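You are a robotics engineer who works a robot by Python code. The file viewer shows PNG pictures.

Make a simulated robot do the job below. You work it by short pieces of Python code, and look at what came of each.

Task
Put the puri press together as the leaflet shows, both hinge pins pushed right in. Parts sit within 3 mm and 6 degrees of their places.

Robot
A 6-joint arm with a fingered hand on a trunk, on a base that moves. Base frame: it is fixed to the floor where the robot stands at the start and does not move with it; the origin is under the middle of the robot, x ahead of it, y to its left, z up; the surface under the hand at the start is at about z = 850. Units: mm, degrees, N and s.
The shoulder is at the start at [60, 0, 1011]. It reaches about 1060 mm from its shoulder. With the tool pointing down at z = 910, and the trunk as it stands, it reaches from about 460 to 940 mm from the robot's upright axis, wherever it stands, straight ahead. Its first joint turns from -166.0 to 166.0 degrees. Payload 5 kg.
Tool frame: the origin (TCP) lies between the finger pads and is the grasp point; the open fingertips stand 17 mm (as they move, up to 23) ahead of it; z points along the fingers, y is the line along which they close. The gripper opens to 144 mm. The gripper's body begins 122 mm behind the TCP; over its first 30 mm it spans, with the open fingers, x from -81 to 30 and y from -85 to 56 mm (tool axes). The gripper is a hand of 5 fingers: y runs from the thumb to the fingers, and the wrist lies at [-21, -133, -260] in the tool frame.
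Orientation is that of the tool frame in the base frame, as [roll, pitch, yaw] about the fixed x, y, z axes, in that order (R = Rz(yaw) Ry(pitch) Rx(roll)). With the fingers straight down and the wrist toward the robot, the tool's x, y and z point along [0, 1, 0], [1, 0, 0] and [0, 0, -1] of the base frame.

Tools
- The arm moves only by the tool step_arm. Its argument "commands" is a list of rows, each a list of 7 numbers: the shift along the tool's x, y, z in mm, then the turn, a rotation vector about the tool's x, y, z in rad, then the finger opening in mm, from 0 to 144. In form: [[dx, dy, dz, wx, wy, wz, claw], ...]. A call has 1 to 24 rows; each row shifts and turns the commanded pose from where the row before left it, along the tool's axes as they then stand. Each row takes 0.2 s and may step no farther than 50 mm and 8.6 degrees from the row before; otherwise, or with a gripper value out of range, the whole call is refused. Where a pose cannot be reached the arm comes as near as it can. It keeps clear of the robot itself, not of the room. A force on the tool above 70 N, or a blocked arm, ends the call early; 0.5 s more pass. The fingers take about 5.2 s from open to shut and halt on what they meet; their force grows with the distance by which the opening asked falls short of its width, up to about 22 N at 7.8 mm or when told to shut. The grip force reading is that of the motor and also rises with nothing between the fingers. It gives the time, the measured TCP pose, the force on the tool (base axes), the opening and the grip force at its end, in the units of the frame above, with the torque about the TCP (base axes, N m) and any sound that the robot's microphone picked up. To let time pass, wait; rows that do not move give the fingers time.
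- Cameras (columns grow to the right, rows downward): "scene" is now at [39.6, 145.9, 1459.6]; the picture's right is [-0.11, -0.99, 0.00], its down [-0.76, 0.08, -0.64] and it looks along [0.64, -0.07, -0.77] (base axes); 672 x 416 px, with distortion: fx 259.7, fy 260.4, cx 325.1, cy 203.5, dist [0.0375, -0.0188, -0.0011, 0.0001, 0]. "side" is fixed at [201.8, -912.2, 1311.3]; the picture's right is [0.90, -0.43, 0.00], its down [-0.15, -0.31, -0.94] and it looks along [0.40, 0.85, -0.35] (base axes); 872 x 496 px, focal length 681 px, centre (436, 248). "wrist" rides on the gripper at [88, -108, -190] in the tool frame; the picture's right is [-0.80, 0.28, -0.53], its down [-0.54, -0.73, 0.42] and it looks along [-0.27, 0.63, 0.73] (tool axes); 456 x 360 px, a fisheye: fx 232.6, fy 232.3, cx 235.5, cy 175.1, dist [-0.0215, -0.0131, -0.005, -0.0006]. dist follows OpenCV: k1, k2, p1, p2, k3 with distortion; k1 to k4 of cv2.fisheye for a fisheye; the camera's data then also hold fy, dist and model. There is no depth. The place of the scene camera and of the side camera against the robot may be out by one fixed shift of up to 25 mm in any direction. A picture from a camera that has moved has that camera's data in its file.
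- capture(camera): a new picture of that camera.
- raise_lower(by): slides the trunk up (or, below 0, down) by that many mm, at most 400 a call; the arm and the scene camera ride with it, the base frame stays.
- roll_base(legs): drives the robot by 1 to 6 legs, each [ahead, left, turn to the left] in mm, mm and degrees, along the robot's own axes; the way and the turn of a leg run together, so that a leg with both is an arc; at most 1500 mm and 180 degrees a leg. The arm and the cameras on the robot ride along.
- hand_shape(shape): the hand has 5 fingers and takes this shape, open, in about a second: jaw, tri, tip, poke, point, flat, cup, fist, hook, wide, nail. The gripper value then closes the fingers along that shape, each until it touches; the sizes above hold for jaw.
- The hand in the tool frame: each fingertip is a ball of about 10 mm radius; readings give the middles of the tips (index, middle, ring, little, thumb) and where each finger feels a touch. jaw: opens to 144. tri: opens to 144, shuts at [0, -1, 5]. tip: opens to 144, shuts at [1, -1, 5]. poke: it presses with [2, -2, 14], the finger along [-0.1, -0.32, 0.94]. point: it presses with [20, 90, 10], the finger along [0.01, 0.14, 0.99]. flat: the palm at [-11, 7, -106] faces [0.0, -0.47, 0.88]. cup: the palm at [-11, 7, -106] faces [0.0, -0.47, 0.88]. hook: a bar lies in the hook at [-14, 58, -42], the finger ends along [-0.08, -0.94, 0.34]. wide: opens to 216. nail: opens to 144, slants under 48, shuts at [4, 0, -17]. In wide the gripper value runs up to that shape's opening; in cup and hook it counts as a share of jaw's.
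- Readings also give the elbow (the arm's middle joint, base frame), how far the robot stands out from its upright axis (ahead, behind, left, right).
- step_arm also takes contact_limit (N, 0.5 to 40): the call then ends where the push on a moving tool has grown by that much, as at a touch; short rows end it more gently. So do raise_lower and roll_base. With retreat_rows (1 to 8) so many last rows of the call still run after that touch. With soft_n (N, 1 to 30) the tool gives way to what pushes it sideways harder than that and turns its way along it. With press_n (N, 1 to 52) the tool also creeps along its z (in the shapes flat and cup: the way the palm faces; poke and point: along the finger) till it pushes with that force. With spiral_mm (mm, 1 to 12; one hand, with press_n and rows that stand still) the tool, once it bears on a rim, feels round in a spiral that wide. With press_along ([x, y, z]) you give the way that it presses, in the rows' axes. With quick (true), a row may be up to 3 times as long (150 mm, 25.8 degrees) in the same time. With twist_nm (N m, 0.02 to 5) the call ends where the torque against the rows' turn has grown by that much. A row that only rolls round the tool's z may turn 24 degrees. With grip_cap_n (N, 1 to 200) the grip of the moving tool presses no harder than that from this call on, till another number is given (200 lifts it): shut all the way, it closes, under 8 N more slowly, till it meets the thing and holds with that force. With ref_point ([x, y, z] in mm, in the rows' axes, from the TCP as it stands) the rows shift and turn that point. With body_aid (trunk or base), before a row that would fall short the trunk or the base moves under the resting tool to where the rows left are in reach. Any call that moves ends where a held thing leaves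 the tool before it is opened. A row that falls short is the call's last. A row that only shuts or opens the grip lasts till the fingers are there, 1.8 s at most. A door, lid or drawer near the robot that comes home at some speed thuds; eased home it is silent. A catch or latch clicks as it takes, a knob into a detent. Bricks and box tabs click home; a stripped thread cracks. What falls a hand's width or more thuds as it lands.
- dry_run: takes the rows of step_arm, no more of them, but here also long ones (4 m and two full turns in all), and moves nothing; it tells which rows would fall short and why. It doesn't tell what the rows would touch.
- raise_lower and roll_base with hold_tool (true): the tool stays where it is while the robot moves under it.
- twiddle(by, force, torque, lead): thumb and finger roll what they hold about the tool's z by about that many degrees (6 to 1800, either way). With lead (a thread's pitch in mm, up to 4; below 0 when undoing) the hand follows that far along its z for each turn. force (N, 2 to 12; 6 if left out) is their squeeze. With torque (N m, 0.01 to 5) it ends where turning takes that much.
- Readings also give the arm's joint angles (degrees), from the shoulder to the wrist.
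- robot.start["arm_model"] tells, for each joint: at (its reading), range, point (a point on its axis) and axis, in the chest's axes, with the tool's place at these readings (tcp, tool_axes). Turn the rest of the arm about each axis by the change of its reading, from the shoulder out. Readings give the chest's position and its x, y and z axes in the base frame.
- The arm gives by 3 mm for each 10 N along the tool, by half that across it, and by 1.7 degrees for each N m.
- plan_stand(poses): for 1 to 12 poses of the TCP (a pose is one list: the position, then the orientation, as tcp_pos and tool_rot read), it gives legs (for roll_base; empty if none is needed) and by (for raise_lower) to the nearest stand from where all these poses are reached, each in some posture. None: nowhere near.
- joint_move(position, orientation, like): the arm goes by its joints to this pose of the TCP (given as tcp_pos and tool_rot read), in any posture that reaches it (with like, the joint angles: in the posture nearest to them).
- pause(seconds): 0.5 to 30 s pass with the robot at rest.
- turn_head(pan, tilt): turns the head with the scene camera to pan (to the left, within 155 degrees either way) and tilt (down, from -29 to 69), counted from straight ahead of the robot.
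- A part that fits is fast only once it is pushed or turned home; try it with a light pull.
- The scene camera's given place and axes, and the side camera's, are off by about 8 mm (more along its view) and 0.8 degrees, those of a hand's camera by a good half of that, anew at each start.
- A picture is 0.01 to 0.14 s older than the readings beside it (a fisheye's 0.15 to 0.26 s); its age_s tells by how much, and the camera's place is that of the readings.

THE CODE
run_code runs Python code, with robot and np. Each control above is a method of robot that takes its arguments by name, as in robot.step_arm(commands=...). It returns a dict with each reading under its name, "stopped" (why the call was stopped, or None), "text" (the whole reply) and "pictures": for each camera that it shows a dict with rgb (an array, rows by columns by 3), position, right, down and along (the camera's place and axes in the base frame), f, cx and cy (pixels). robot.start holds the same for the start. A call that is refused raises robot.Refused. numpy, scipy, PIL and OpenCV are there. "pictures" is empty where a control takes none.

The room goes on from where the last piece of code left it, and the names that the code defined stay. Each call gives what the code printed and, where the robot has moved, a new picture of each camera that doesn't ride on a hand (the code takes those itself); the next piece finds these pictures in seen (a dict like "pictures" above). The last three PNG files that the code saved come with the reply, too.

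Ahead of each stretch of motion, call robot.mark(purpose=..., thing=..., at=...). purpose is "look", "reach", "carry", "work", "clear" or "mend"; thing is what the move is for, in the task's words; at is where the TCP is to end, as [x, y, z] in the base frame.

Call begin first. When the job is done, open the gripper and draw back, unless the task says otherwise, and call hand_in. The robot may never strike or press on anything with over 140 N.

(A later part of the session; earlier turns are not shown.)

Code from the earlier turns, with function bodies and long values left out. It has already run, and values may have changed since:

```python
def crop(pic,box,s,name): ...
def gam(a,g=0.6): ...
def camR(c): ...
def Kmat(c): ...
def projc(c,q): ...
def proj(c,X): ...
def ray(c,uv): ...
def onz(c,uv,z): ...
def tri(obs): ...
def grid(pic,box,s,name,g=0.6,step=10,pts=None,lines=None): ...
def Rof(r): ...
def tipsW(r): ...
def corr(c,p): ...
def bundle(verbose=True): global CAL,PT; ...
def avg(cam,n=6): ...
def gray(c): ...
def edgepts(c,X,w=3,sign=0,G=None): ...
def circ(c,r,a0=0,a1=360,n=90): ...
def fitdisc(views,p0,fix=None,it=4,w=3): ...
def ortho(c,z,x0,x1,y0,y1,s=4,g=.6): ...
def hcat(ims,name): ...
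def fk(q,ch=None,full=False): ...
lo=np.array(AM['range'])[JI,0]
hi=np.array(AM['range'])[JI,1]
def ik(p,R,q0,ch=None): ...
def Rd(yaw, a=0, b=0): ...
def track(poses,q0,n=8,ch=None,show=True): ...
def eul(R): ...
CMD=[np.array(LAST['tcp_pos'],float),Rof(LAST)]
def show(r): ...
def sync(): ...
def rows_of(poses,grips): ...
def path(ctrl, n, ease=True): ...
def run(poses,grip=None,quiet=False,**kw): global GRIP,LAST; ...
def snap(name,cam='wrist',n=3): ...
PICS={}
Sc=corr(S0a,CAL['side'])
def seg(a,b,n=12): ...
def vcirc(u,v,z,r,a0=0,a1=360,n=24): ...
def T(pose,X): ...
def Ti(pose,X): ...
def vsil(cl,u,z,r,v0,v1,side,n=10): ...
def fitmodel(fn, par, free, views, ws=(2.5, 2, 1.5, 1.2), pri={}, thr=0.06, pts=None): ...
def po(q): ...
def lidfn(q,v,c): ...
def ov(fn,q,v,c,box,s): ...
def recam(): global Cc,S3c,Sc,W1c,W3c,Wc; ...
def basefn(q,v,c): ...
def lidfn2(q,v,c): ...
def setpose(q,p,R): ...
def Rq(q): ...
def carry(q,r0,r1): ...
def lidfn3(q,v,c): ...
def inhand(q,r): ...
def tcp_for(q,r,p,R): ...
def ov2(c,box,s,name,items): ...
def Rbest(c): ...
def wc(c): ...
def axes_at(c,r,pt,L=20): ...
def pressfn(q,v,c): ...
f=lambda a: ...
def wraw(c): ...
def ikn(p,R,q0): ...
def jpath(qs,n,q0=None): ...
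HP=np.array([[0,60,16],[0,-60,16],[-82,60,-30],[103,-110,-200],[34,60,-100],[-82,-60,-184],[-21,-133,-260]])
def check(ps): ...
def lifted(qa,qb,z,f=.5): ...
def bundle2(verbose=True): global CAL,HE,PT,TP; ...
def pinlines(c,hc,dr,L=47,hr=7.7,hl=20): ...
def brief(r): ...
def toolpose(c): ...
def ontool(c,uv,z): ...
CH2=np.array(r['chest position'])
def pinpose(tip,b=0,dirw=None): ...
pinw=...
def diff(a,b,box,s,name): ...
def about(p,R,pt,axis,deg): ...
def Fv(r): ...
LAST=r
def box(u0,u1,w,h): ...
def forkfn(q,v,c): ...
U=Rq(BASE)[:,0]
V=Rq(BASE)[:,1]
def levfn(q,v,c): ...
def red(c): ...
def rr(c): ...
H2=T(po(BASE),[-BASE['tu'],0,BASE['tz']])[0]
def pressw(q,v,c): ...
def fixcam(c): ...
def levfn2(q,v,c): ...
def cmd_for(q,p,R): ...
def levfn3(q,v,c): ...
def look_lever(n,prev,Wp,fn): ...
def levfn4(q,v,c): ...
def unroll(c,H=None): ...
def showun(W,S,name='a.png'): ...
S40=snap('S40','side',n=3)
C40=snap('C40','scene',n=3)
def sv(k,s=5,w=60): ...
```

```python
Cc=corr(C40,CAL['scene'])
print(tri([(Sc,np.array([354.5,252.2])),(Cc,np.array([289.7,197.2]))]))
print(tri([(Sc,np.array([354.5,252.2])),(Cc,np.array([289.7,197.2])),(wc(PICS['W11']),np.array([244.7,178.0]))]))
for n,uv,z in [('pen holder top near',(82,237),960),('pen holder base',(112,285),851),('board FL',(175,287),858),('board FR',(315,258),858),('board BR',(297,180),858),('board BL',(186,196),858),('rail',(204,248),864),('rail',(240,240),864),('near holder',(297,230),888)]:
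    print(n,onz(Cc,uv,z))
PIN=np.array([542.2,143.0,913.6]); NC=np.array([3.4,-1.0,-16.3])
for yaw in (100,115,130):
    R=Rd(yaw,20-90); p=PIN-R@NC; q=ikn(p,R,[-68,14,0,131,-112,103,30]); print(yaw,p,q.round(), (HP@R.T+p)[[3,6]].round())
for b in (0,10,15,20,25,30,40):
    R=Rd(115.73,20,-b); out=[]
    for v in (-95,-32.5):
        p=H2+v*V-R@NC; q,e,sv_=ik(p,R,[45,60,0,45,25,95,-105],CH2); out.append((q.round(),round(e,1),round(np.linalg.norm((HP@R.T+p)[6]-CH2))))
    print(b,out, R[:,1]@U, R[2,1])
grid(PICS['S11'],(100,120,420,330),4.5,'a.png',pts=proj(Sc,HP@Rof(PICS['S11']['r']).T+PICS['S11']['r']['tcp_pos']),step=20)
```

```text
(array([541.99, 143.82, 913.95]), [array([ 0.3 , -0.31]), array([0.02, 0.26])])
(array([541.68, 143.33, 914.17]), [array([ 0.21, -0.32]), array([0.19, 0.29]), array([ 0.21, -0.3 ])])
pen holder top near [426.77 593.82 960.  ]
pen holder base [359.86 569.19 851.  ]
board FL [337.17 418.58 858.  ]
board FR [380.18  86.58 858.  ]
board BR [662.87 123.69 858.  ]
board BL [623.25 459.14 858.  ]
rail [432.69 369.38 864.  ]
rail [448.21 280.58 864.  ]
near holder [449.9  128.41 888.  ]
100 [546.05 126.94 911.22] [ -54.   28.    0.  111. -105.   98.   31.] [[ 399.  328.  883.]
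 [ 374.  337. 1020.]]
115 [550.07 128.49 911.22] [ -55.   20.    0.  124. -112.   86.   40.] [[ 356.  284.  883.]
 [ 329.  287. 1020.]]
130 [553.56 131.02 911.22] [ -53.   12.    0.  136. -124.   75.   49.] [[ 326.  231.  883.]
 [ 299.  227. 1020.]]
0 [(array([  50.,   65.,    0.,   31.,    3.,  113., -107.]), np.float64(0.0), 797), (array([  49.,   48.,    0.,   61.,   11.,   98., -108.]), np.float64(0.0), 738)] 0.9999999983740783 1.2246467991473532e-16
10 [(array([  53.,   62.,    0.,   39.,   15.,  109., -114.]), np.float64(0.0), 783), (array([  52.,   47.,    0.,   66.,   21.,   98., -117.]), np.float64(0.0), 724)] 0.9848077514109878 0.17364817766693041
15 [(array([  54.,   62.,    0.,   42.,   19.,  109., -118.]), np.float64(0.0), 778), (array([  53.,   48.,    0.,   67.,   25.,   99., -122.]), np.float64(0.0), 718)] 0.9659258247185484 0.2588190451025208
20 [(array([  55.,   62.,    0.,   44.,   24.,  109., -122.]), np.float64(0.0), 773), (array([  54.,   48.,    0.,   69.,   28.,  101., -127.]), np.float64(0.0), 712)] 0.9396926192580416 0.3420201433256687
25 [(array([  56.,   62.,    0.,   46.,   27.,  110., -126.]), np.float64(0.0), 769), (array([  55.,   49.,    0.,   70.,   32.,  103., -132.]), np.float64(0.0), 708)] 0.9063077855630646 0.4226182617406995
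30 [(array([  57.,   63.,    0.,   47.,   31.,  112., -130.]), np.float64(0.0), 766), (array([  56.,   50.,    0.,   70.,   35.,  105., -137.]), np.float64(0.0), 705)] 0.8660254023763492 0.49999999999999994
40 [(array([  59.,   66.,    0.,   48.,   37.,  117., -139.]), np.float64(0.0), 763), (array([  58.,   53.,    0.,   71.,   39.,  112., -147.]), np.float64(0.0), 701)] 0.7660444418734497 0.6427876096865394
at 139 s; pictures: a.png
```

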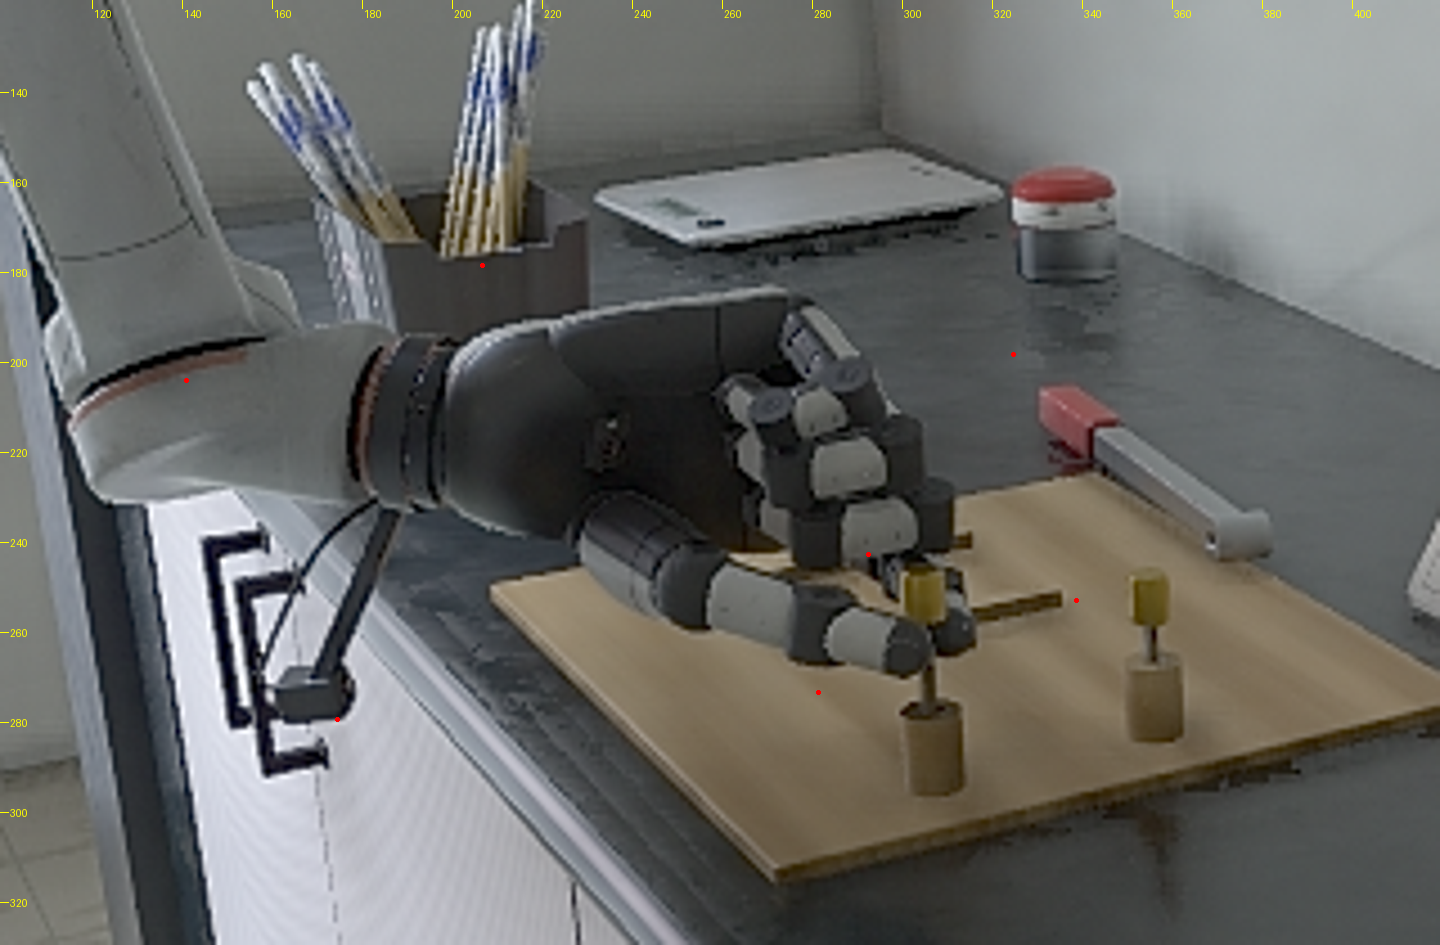

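```python
PIN=np.array([541.8,143.4,914.0])
p0,R0=CMD[0].copy(),CMD[1].copy()
pe=np.array([690,-300,990.]); Re=Rd(40,-5)
ps=path([(p0+[0,0,25],R0),(p0+[0,0,60],R0),(pe,Re)],7); check(ps)
robot.mark(purpose='clear',thing='lever',at=[float(x) for x in pe])
r=run(ps,grip=[30,32,36,40,44,48,52],quiet=True); brief(r)
Rp=Rd(115,20-90); pp=PIN-Rp@NC
robot.mark(purpose='reach',thing='second hinge pin',at=[float(x) for x in pp])
r=robot.hand_shape(shape='nail'); LAST=r; GRIP=144; brief(r)
S41=snap('S41','side',n=3); W41=snap('W41',n=2); showun(None,S41,'a.png'); grid(S41,(520,320,720,470),6.5,'b.png'); grid(W41,(0,0,456,360),3,'c.png',step=50)
qh=ikn(pp+[0,0,22],Rp,[-55,20,0,124,-112,86,40]); qh2=ikn(pp+[0,0,75],Rp,qh); qa=ikn(CMD[0],CMD[1],LAST['joint angles'])
qm=lifted(qa,qh2,1000,.5); print(qa,qm,qh,fk(qm,CH2)[0])
ps=jpath([qm,qh2,qh],24); check(ps); print(ps[-1][0]-pp)
```

```text
max step 23.586626933732997 3.7275936908462706
[ 716. -345.  942.] [180.  -4.  31.] minz 925 leaflet plane 67
[ 706. -329.  976.] [180.  -1.  34.] minz 959 leaflet plane 89
[ 692. -304.  988.] [180.   4.  39.] minz 972 leaflet plane 101
dev [0.6 3.2 0.6] [-0.45 -0.24 -0.26]
141.1 [690.6, -296.8, 990.6] F [-0.1, -0.2, -0.7] None w 51.4 f 0.1 tips [7.6, 36.2, 6.1] [-0.4, -37.4, 3.7] None None []
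142.0 [690.6, -297.2, 990.6] F [-0.8, 1.2, 0.2] None w 130.2 f 0.1 tips [-0.1, 81.0, 4.1] [0.2, -81.6, 2.7] None None []
[0.58 0.81]
[ 14.12  16.3    0.    91.43 -48.28  56.14  36.58] [-20.47  10.68   0.   103.42 -77.43  75.73  24.86] [ -55.06   17.11    0.    123.85 -111.4    85.91   36.59] [ 632.3   -67.15 1000.  ]
max step 25.31518604427963 5.335482098265735
[ 689. -287.  988.] [-180.    7.   42.] minz 972 leaflet plane 100
[ 684. -250.  985.] [-180.   11.   47.] minz 969 leaflet plane 95
[ 674. -201.  981.] [-179.   18.   54.] minz 965 leaflet plane 92
[ 662. -154.  980.] [-179.   25.   62.] minz 964 leaflet plane 93
[ 648. -109.  981.] [-178.   32.   69.] minz 966 leaflet plane 97
[632. -66. 983.] [-178.   39.   77.] minz 969 leaflet plane 103
[617. -24. 986.] [-178.   47.   85.] minz 973 leaflet plane 111
[600.  17. 987.] [-178.   53.   93.] minz 976 leaflet plane 119
[583.  58. 984.] [-179.   60.  101.] minz 975 leaflet plane 126
[565.  99. 974.] [-179.   66.  109.] minz 962 leaflet plane 131
[552. 126. 951.] [180.  70. 114.] minz 924 leaflet plane 128
[550. 129. 934.] [180.  70. 115.] minz 905 leaflet plane 121
[-0.  0. 22.]
at 146 s; pictures: scene, side, a.png, b.png, c.png
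```

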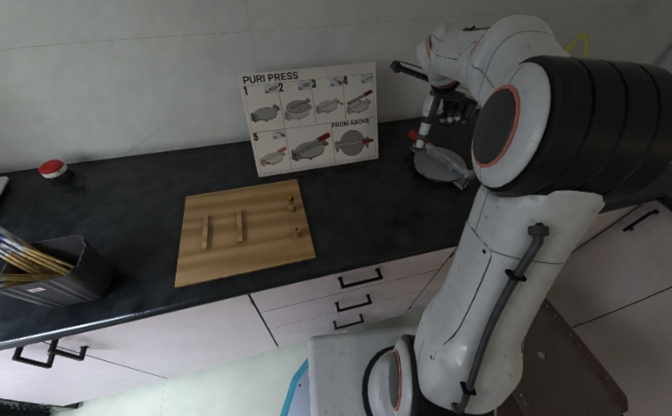

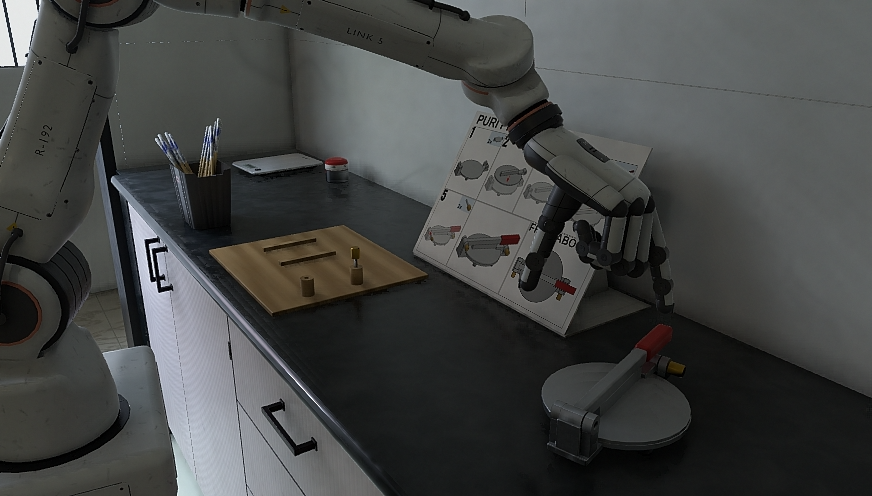

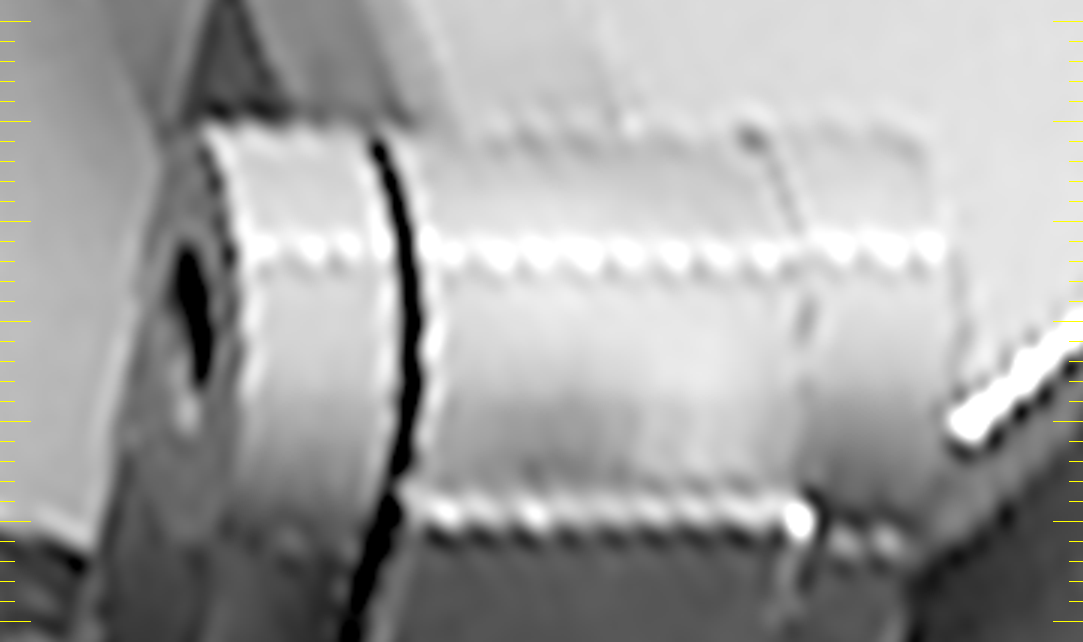

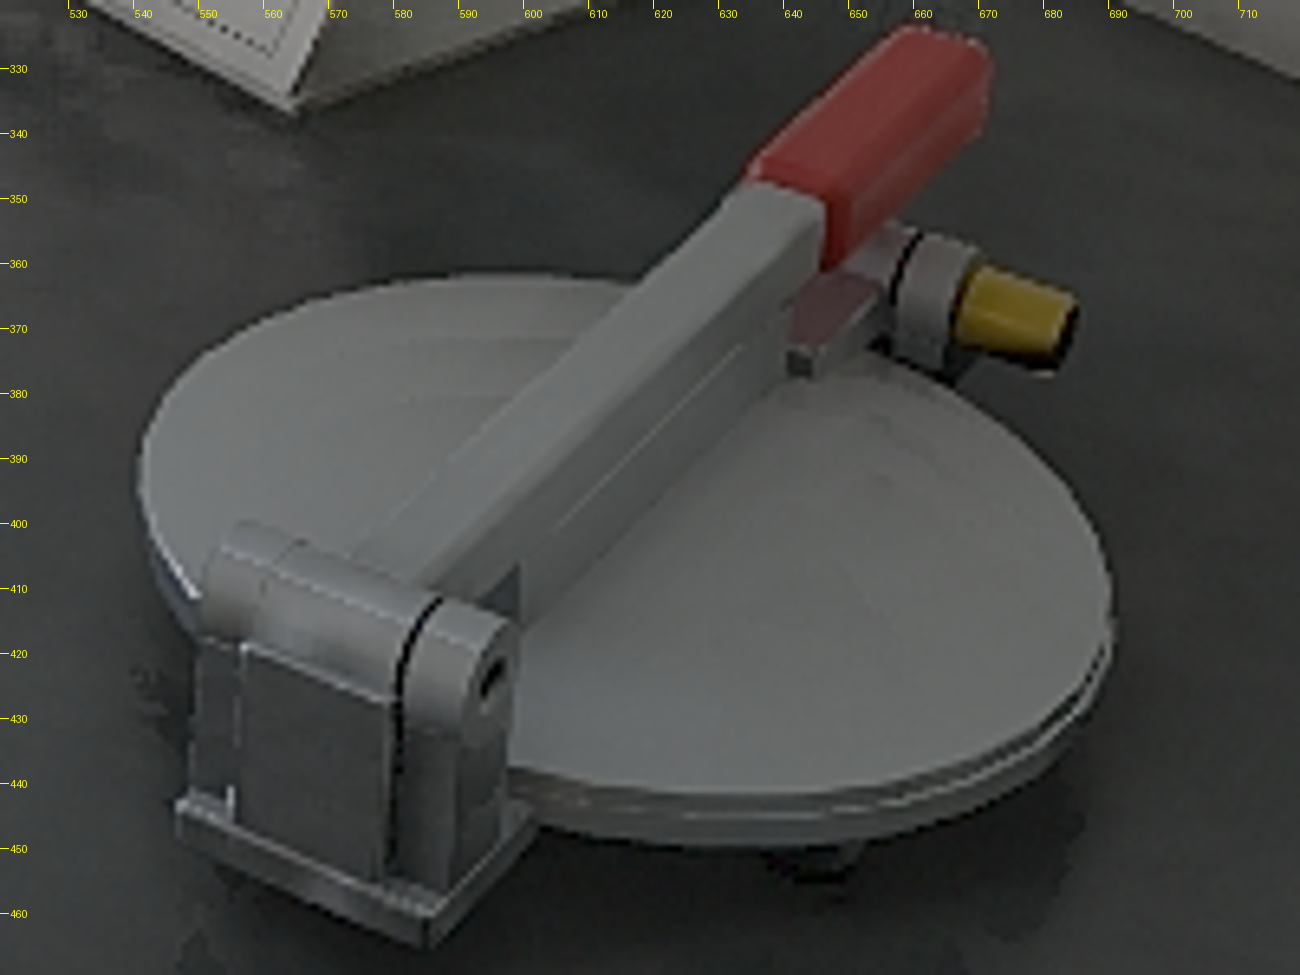

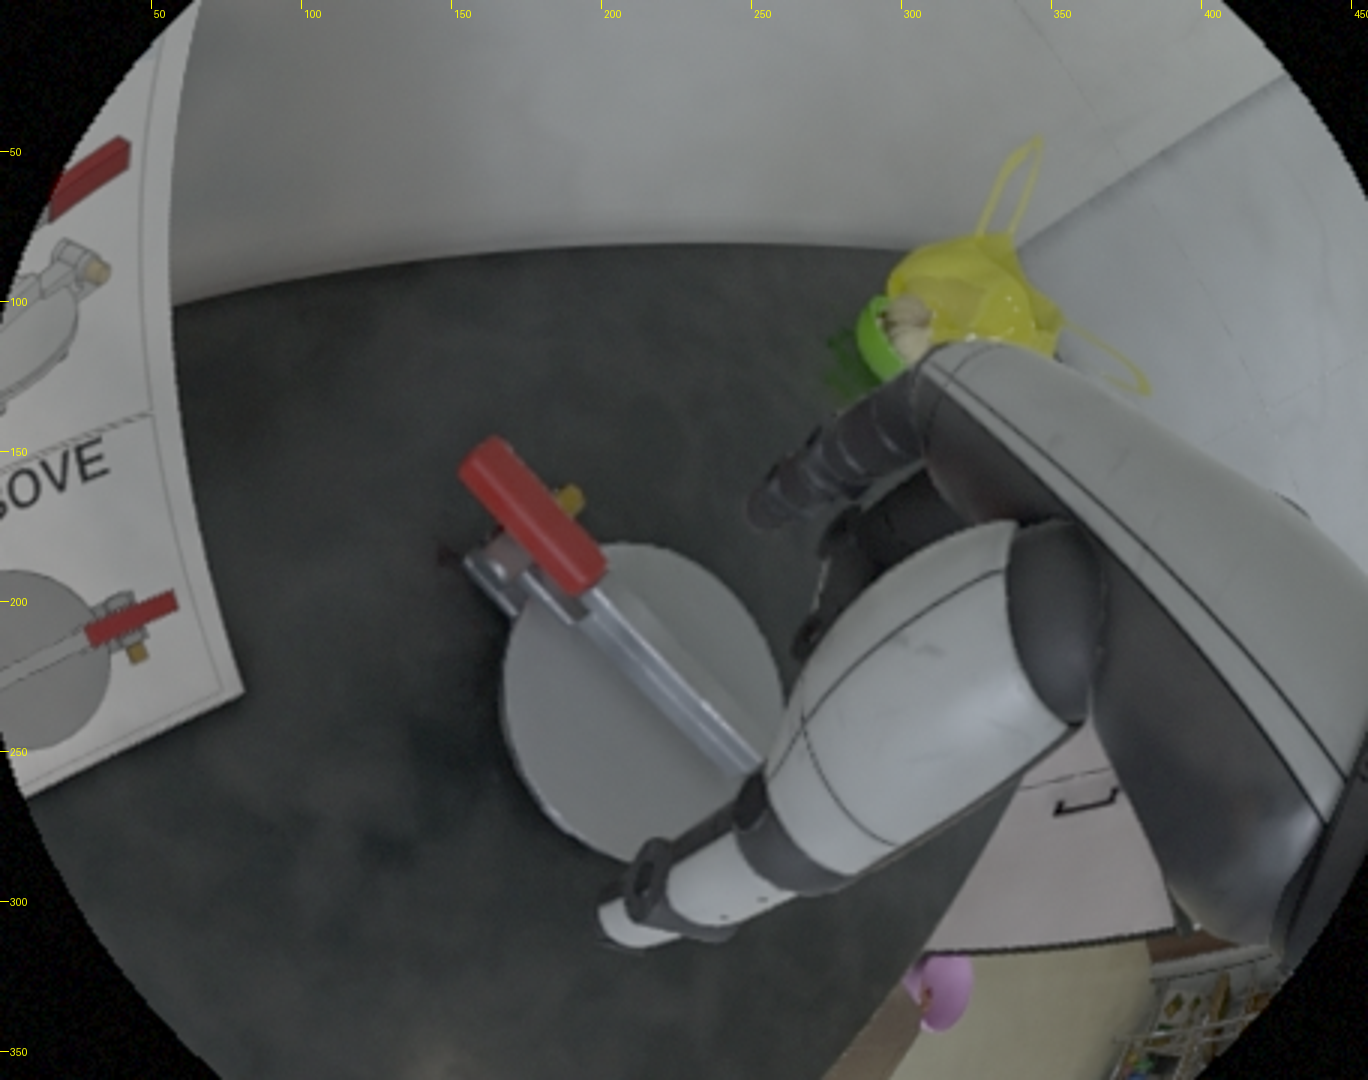

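```python
print(robot.dry_run(commands=rows_of(ps,[30]*24))['text'][:300])
robot.mark(purpose='reach',thing='second hinge pin',at=[float(x) for x in pp])
r=run(ps,grip=28,quiet=True); brief(r); print(r['fingertips'],r['joint angles'])
def lookpin(n):
    W=snap('W%d'%n,n=2); S=snap('S%d'%n,'side',n=2); c=wc(W)
    p,R=toolpose(W); print('tool',p,'pin in tool',R.T@(PIN-p))
    tp=np.array(LAST['fingertips'])[[0,4]]@R.T+p
    grid(c,(170,150,280,260),9,'a.png',lines=pinlines(c,PIN,[0,0,-1],L=17,hl=18),pts=proj(c,tp))
    hcat([grid(S,(310,200,390,295),8,None,pts=proj(Sc,tp),lines=pinlines(Sc,PIN,[0,0,-1],L=17,hl=18)),grid(S,(310,200,390,295),8,None)],'b.png')
    return W,S
W42,S42=lookpin(42)
```

```text
every row is in reach
fingertips at the last pose, as now bent (base frame): [[626.0, 161.0, 930.0], [521.0, 181.0, 966.0], [515.0, 183.0, 991.0], [513.0, 184.0, 1009.0], [478.0, 94.0, 930.0]]
dev [ 1.33  1.41 -2.12] [-0.13  0.05 -0.18]
154.8 [551.0, 130.3, 931.5] F [0.0, -0.1, 0.2] None w 28.0 f 0.0 tips [3.3, 24.4, -16.6] [3.9, -24.8, -17.7] None None []
[[3.3, 24.4, -16.6], [-12.7, -6.3, -66.7], [-34.3, -10.6, -78.8], [-51.0, -11.3, -87.5], [3.9, -24.8, -17.7]] [-54.9, 17.7, 0.0, 123.5, -111.5, 86.0, 36.5]
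tool [550.65 129.74 930.69] pin in tool [21.18 -2.23 -9.47]
at 155 s; pictures: scene, side, a.png, b.png
```

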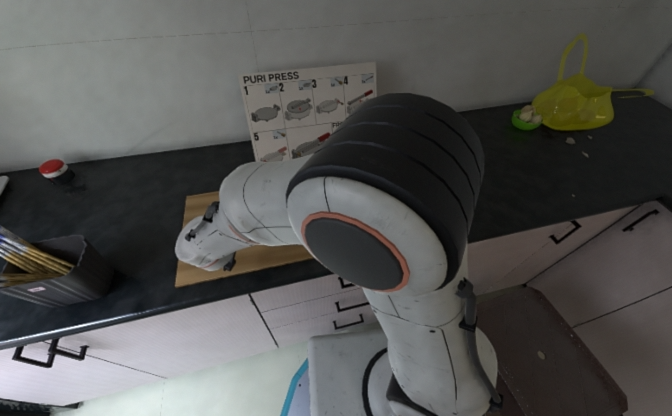

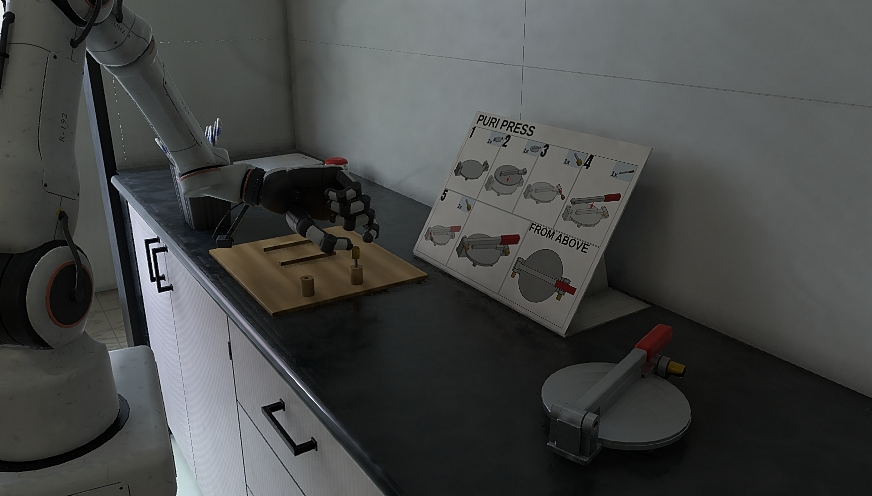

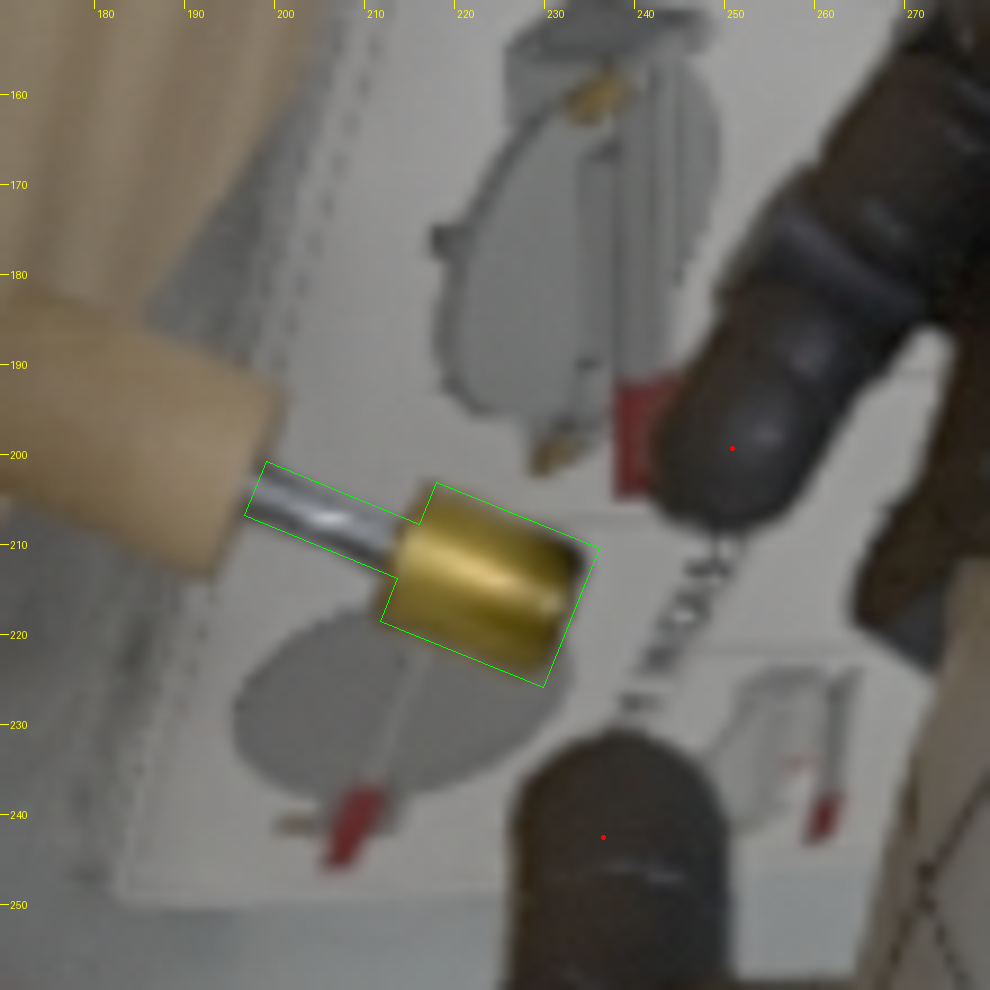

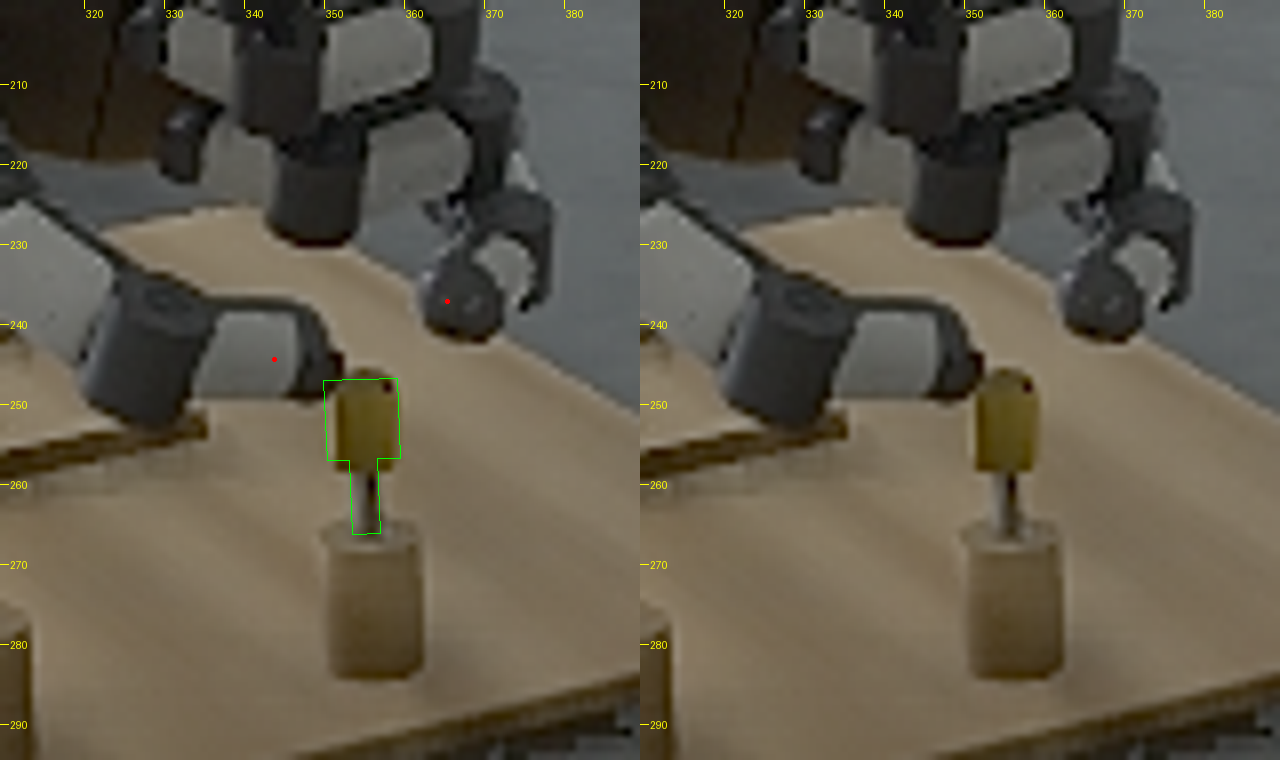

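```python
PIN=PIN+[0,0,-.5]
p_,R_=toolpose(W42); d=PIN-(p_+R_@np.array([3.6,-1.5,-16.2])); print(d)
r=run(path([(CMD[0]+d,CMD[1])],5),quiet=True,contact_limit=4); brief(r)
W43,S43=lookpin(43)
hcat([grid(c,(205,180,275,255),7,None) for c in (W43,PICS['W17'],PICS['W19'])],'c.png')
```

```text
[ -0.59  -0.65 -19.32]
dev [ 0.71  1.87 -2.2 ] [-0.22  0.01 -0.18]
156.1 [549.8, 130.1, 912.1] F [-0.1, 0.3, 0.3] None w 28.0 f 0.0 tips [3.3, 24.4, -16.6] [3.9, -24.8, -17.7] None None []
tool [550.98 129.01 911.72] pin in tool [  4.06  -2.29 -16.51]
at 156 s; pictures: scene, side, a.png, b.png, c.png
```

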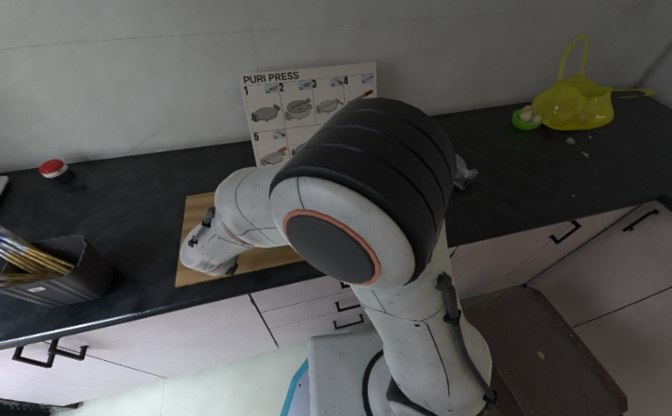

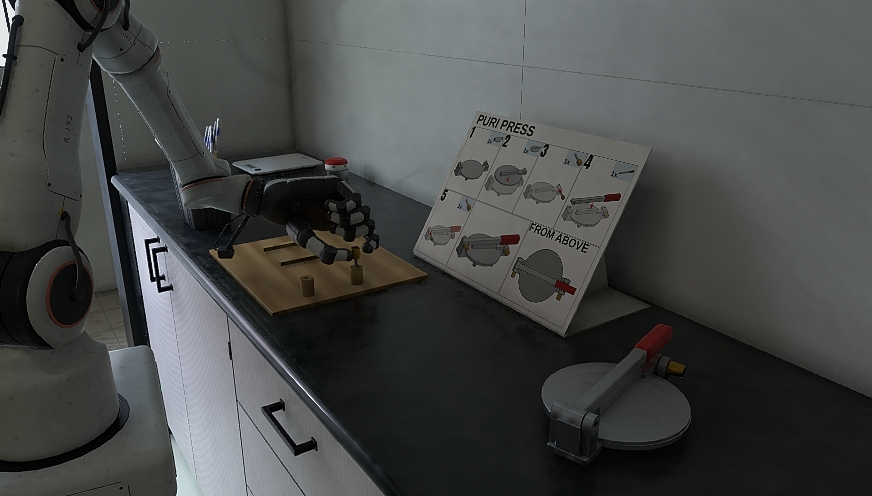

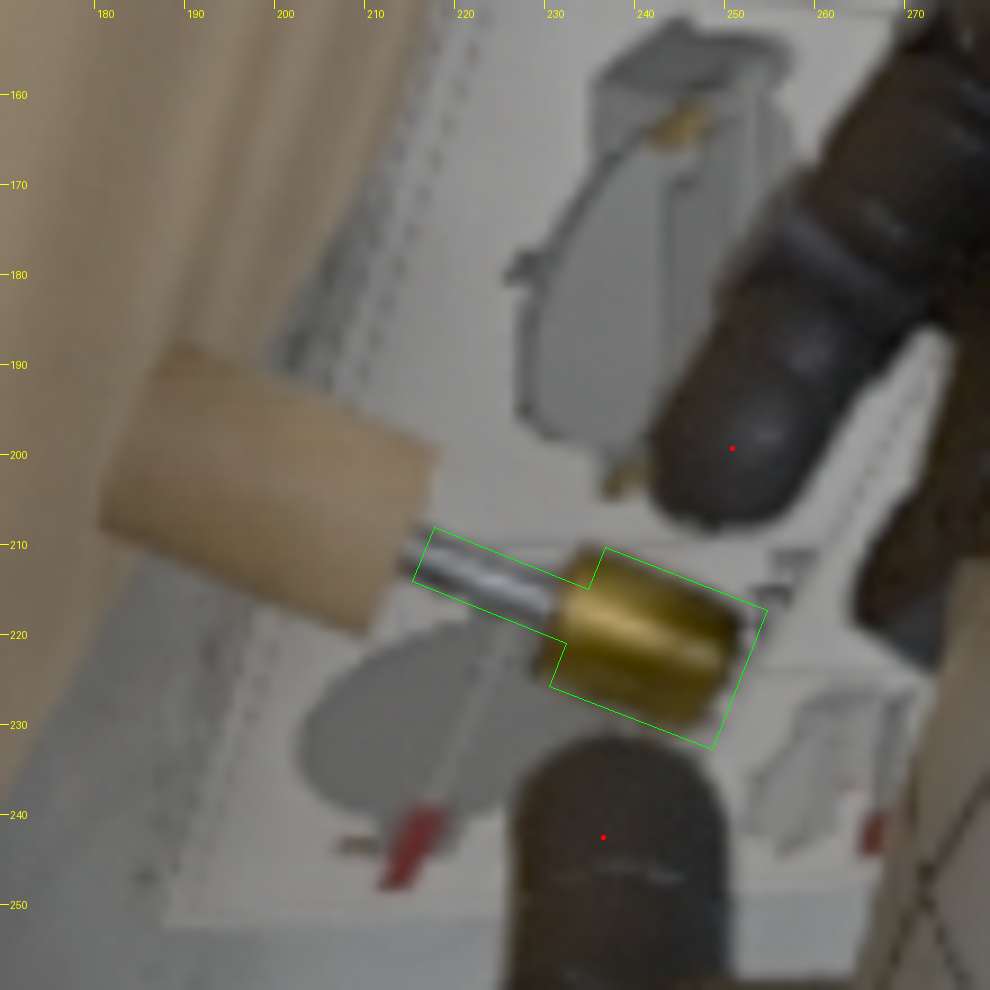

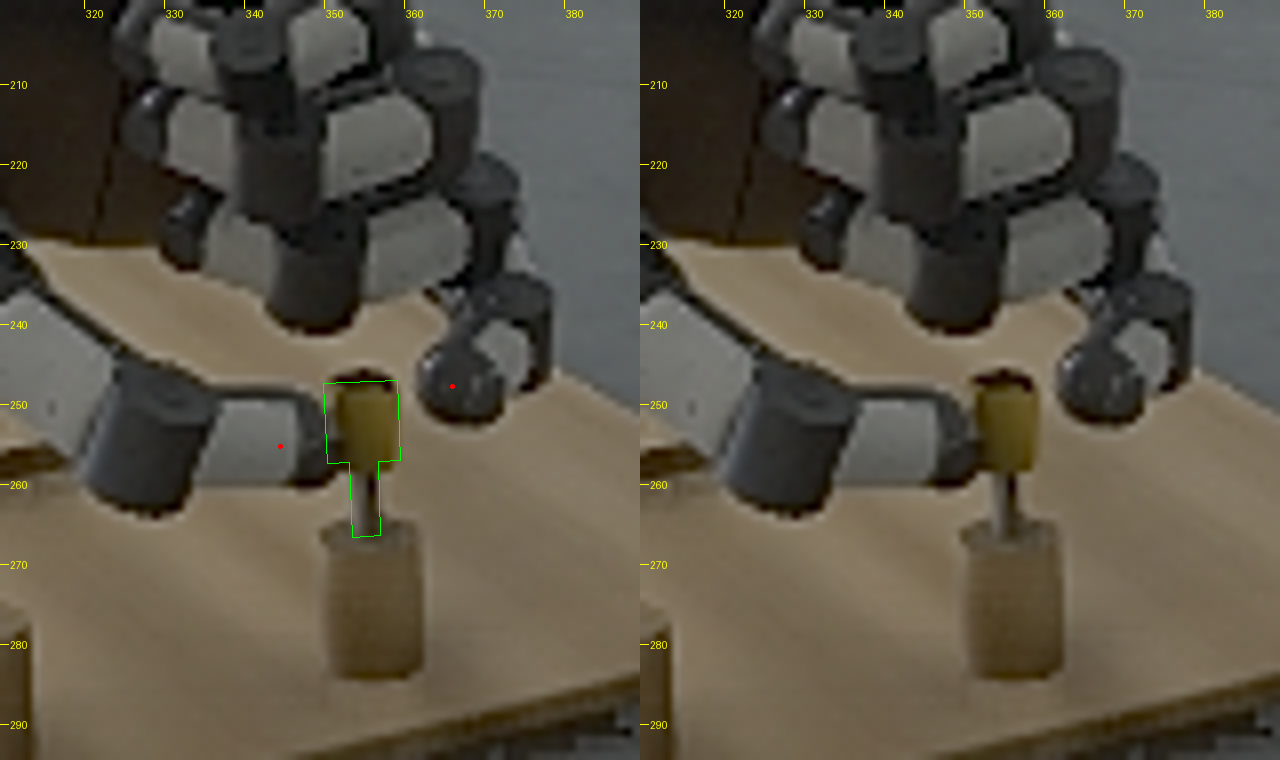

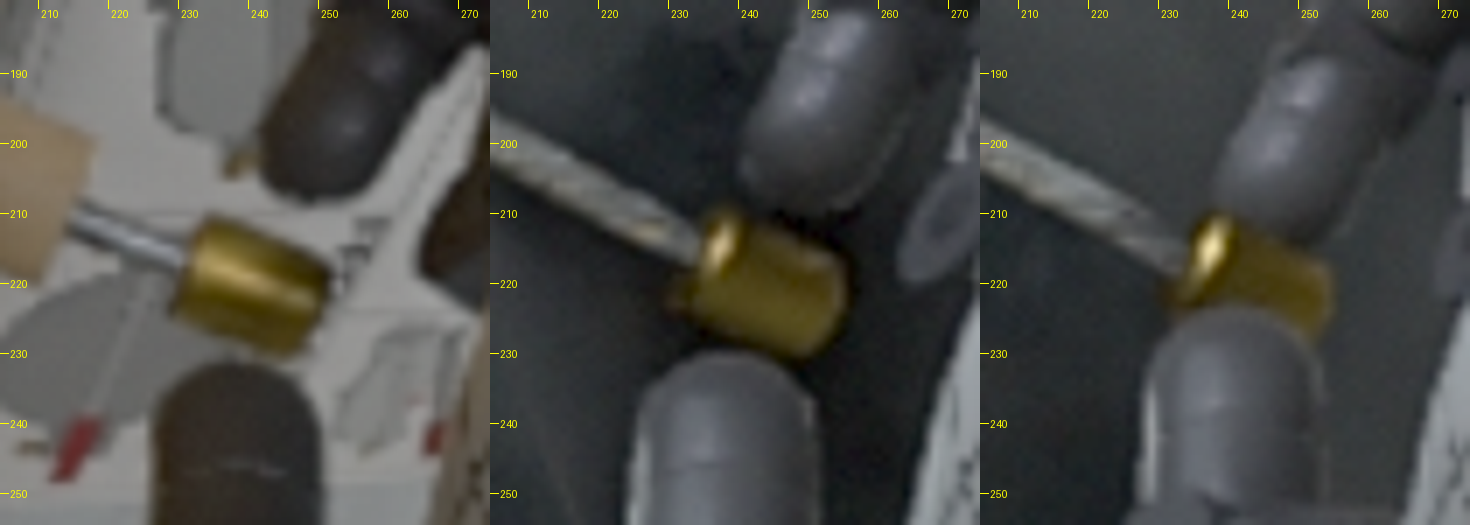

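```python
p=CMD[0]-1.0*CMD[1][:,1]+[0,0,-1.5]
r=run([(p,CMD[1]),(p,CMD[1]),(p,CMD[1])],grip=[24,0,0],quiet=True,grip_cap_n=5); brief(r)
W44,S44=lookpin(44)
hcat([grid(c,(205,180,275,255),7,None) for c in (W43,W44,PICS['W19'])],'c.png')
```

```text
dev [ 2.42  2.09 -2.1 ] [-0.22  0.01 -0.18]
157.9 [550.6, 129.9, 910.7] F [-0.8, -0.2, -0.4] [-0.18, -0.07, 0.31] w 11.3 f 5.6 tips [3.5, 14.4, -16.3] [2.9, -18.0, -17.9] [[4.4, 6.7, -15.8], None, None, None, [3.2, -8.8, -18.1]] None []
tool [549.74 128.21 910.17] pin in tool [  2.69  -0.83 -17.24]
at 158 s; pictures: scene, side, a.png, b.png, c.png
```

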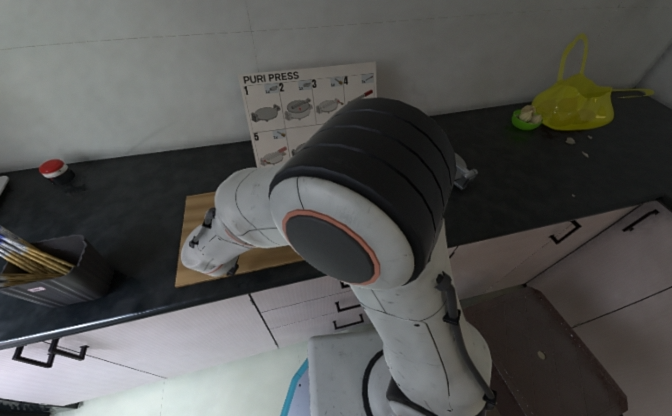

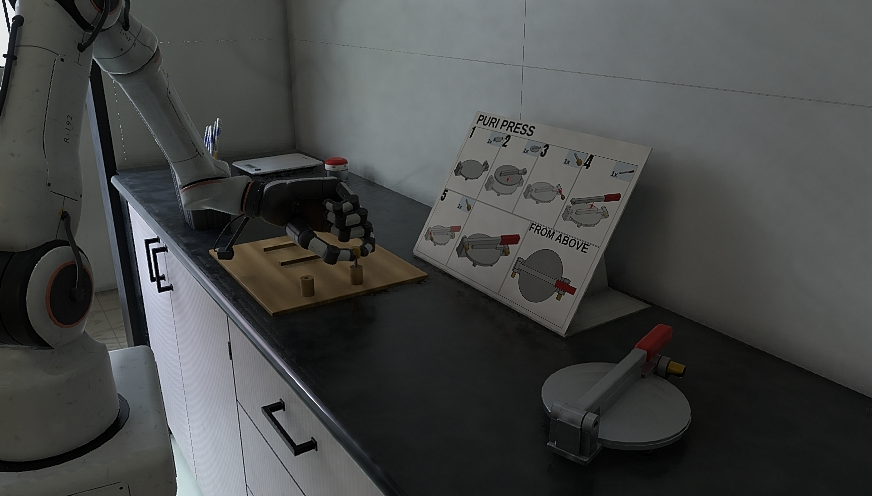

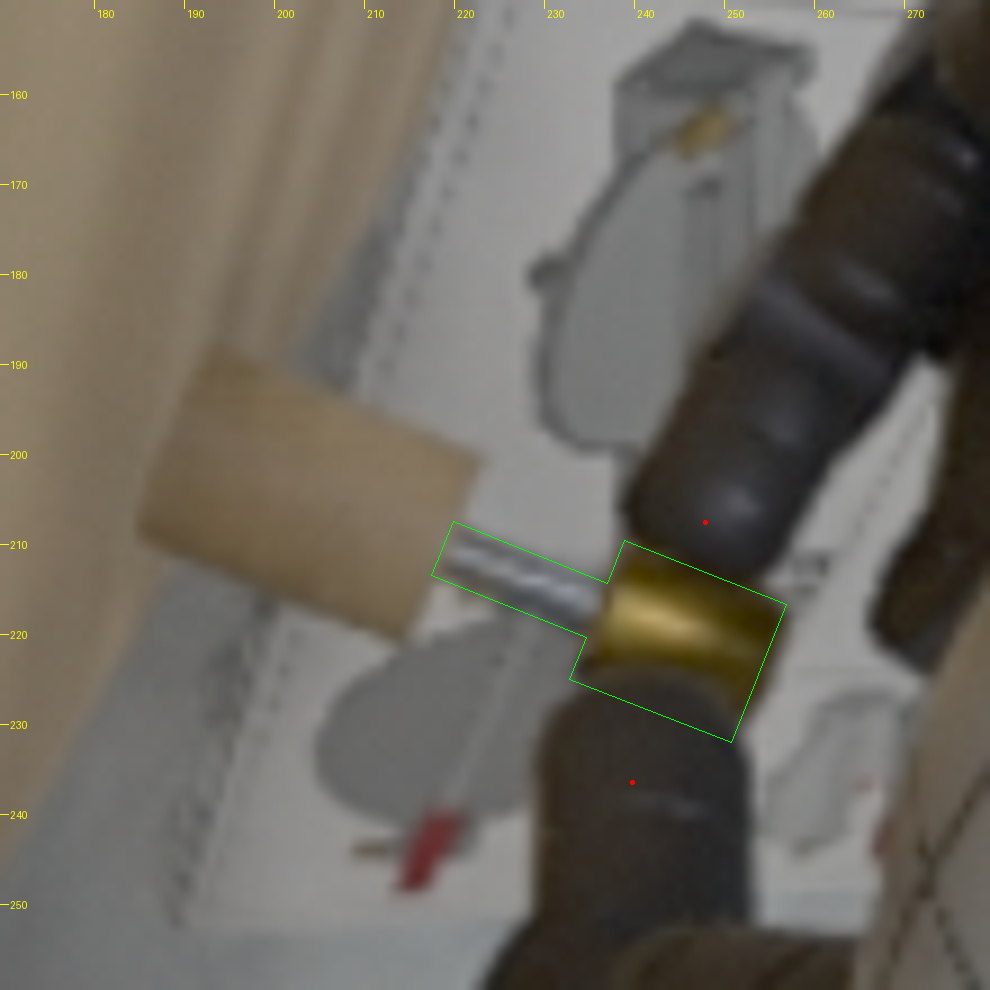

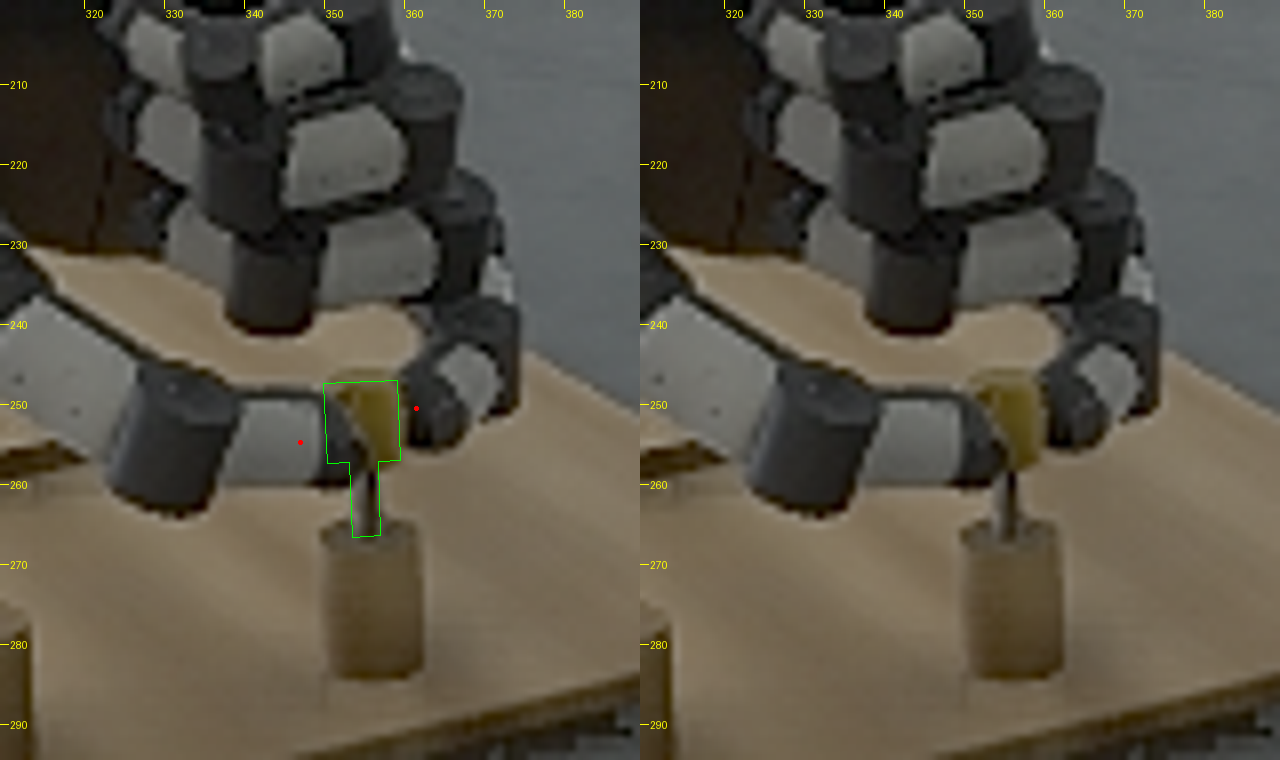

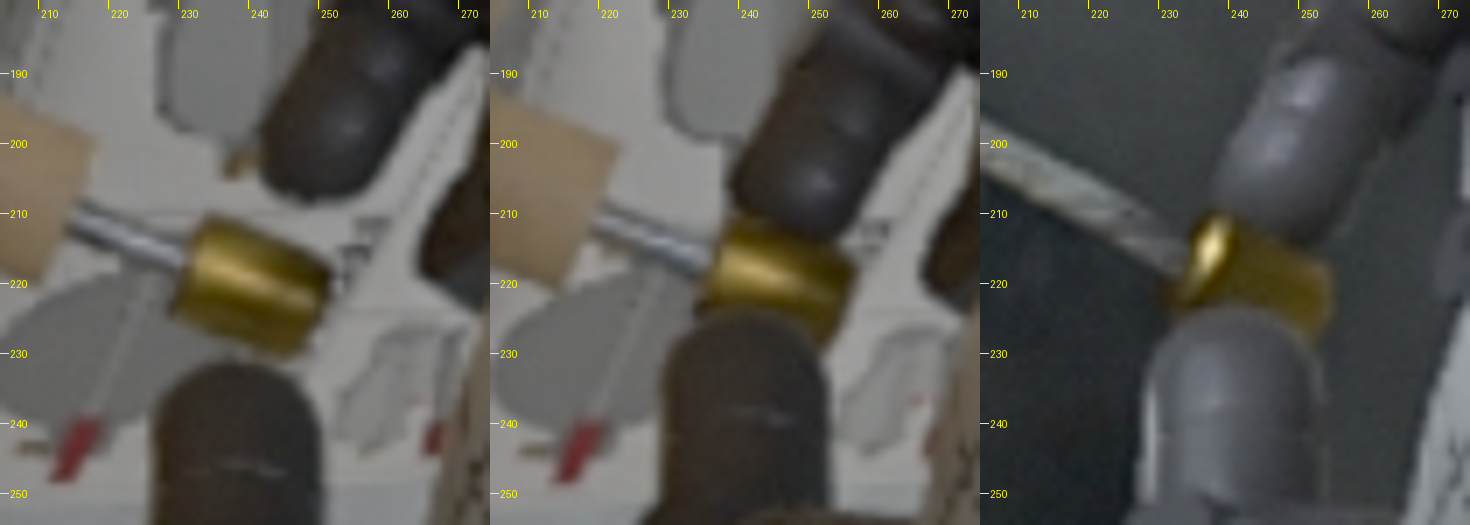

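```python
headT=np.array([2.7,-1.0,-17.2]); tipT=headT+55.4*np.array([np.cos(np.radians(20)),0,np.sin(np.radians(20))])
ph,Rh=pinpose(H2-33*V,5)
robot.mark(purpose='carry',thing='second hinge pin',at=[float(x) for x in ph])
r=run(path([(CMD[0]+[0,0,44],CMD[1])],7),quiet=True); brief(r)
W45=snap('W45',n=2); S45=snap('S45','side',n=3)
h,t=pinw(W45); c=wc(W45)
grid(c,(170,170,280,260),9,'a.png',lines=pinlines(c,h,t-h,L=46.4,hl=18))
hcat([grid(S45,(320,205,390,290),9,None,lines=pinlines(Sc,h,t-h,L=46.4,hl=18)),grid(S45,(320,205,390,290),9,None)],'b.png')
```

```text
dev [ 1.52  1.39 -2.4 ] [-0.45 -0.21 -0.1 ]
159.7 [549.7, 129.2, 954.4] F [0.2, 0.7, -0.8] None w 11.3 f 5.5 tips [3.5, 14.4, -16.3] [2.9, -18.0, -17.9] [[4.3, 7.0, -15.8], None, None, None, [3.4, -9.7, -17.5]] None []
at 160 s; pictures: scene, side, a.png, b.png
```

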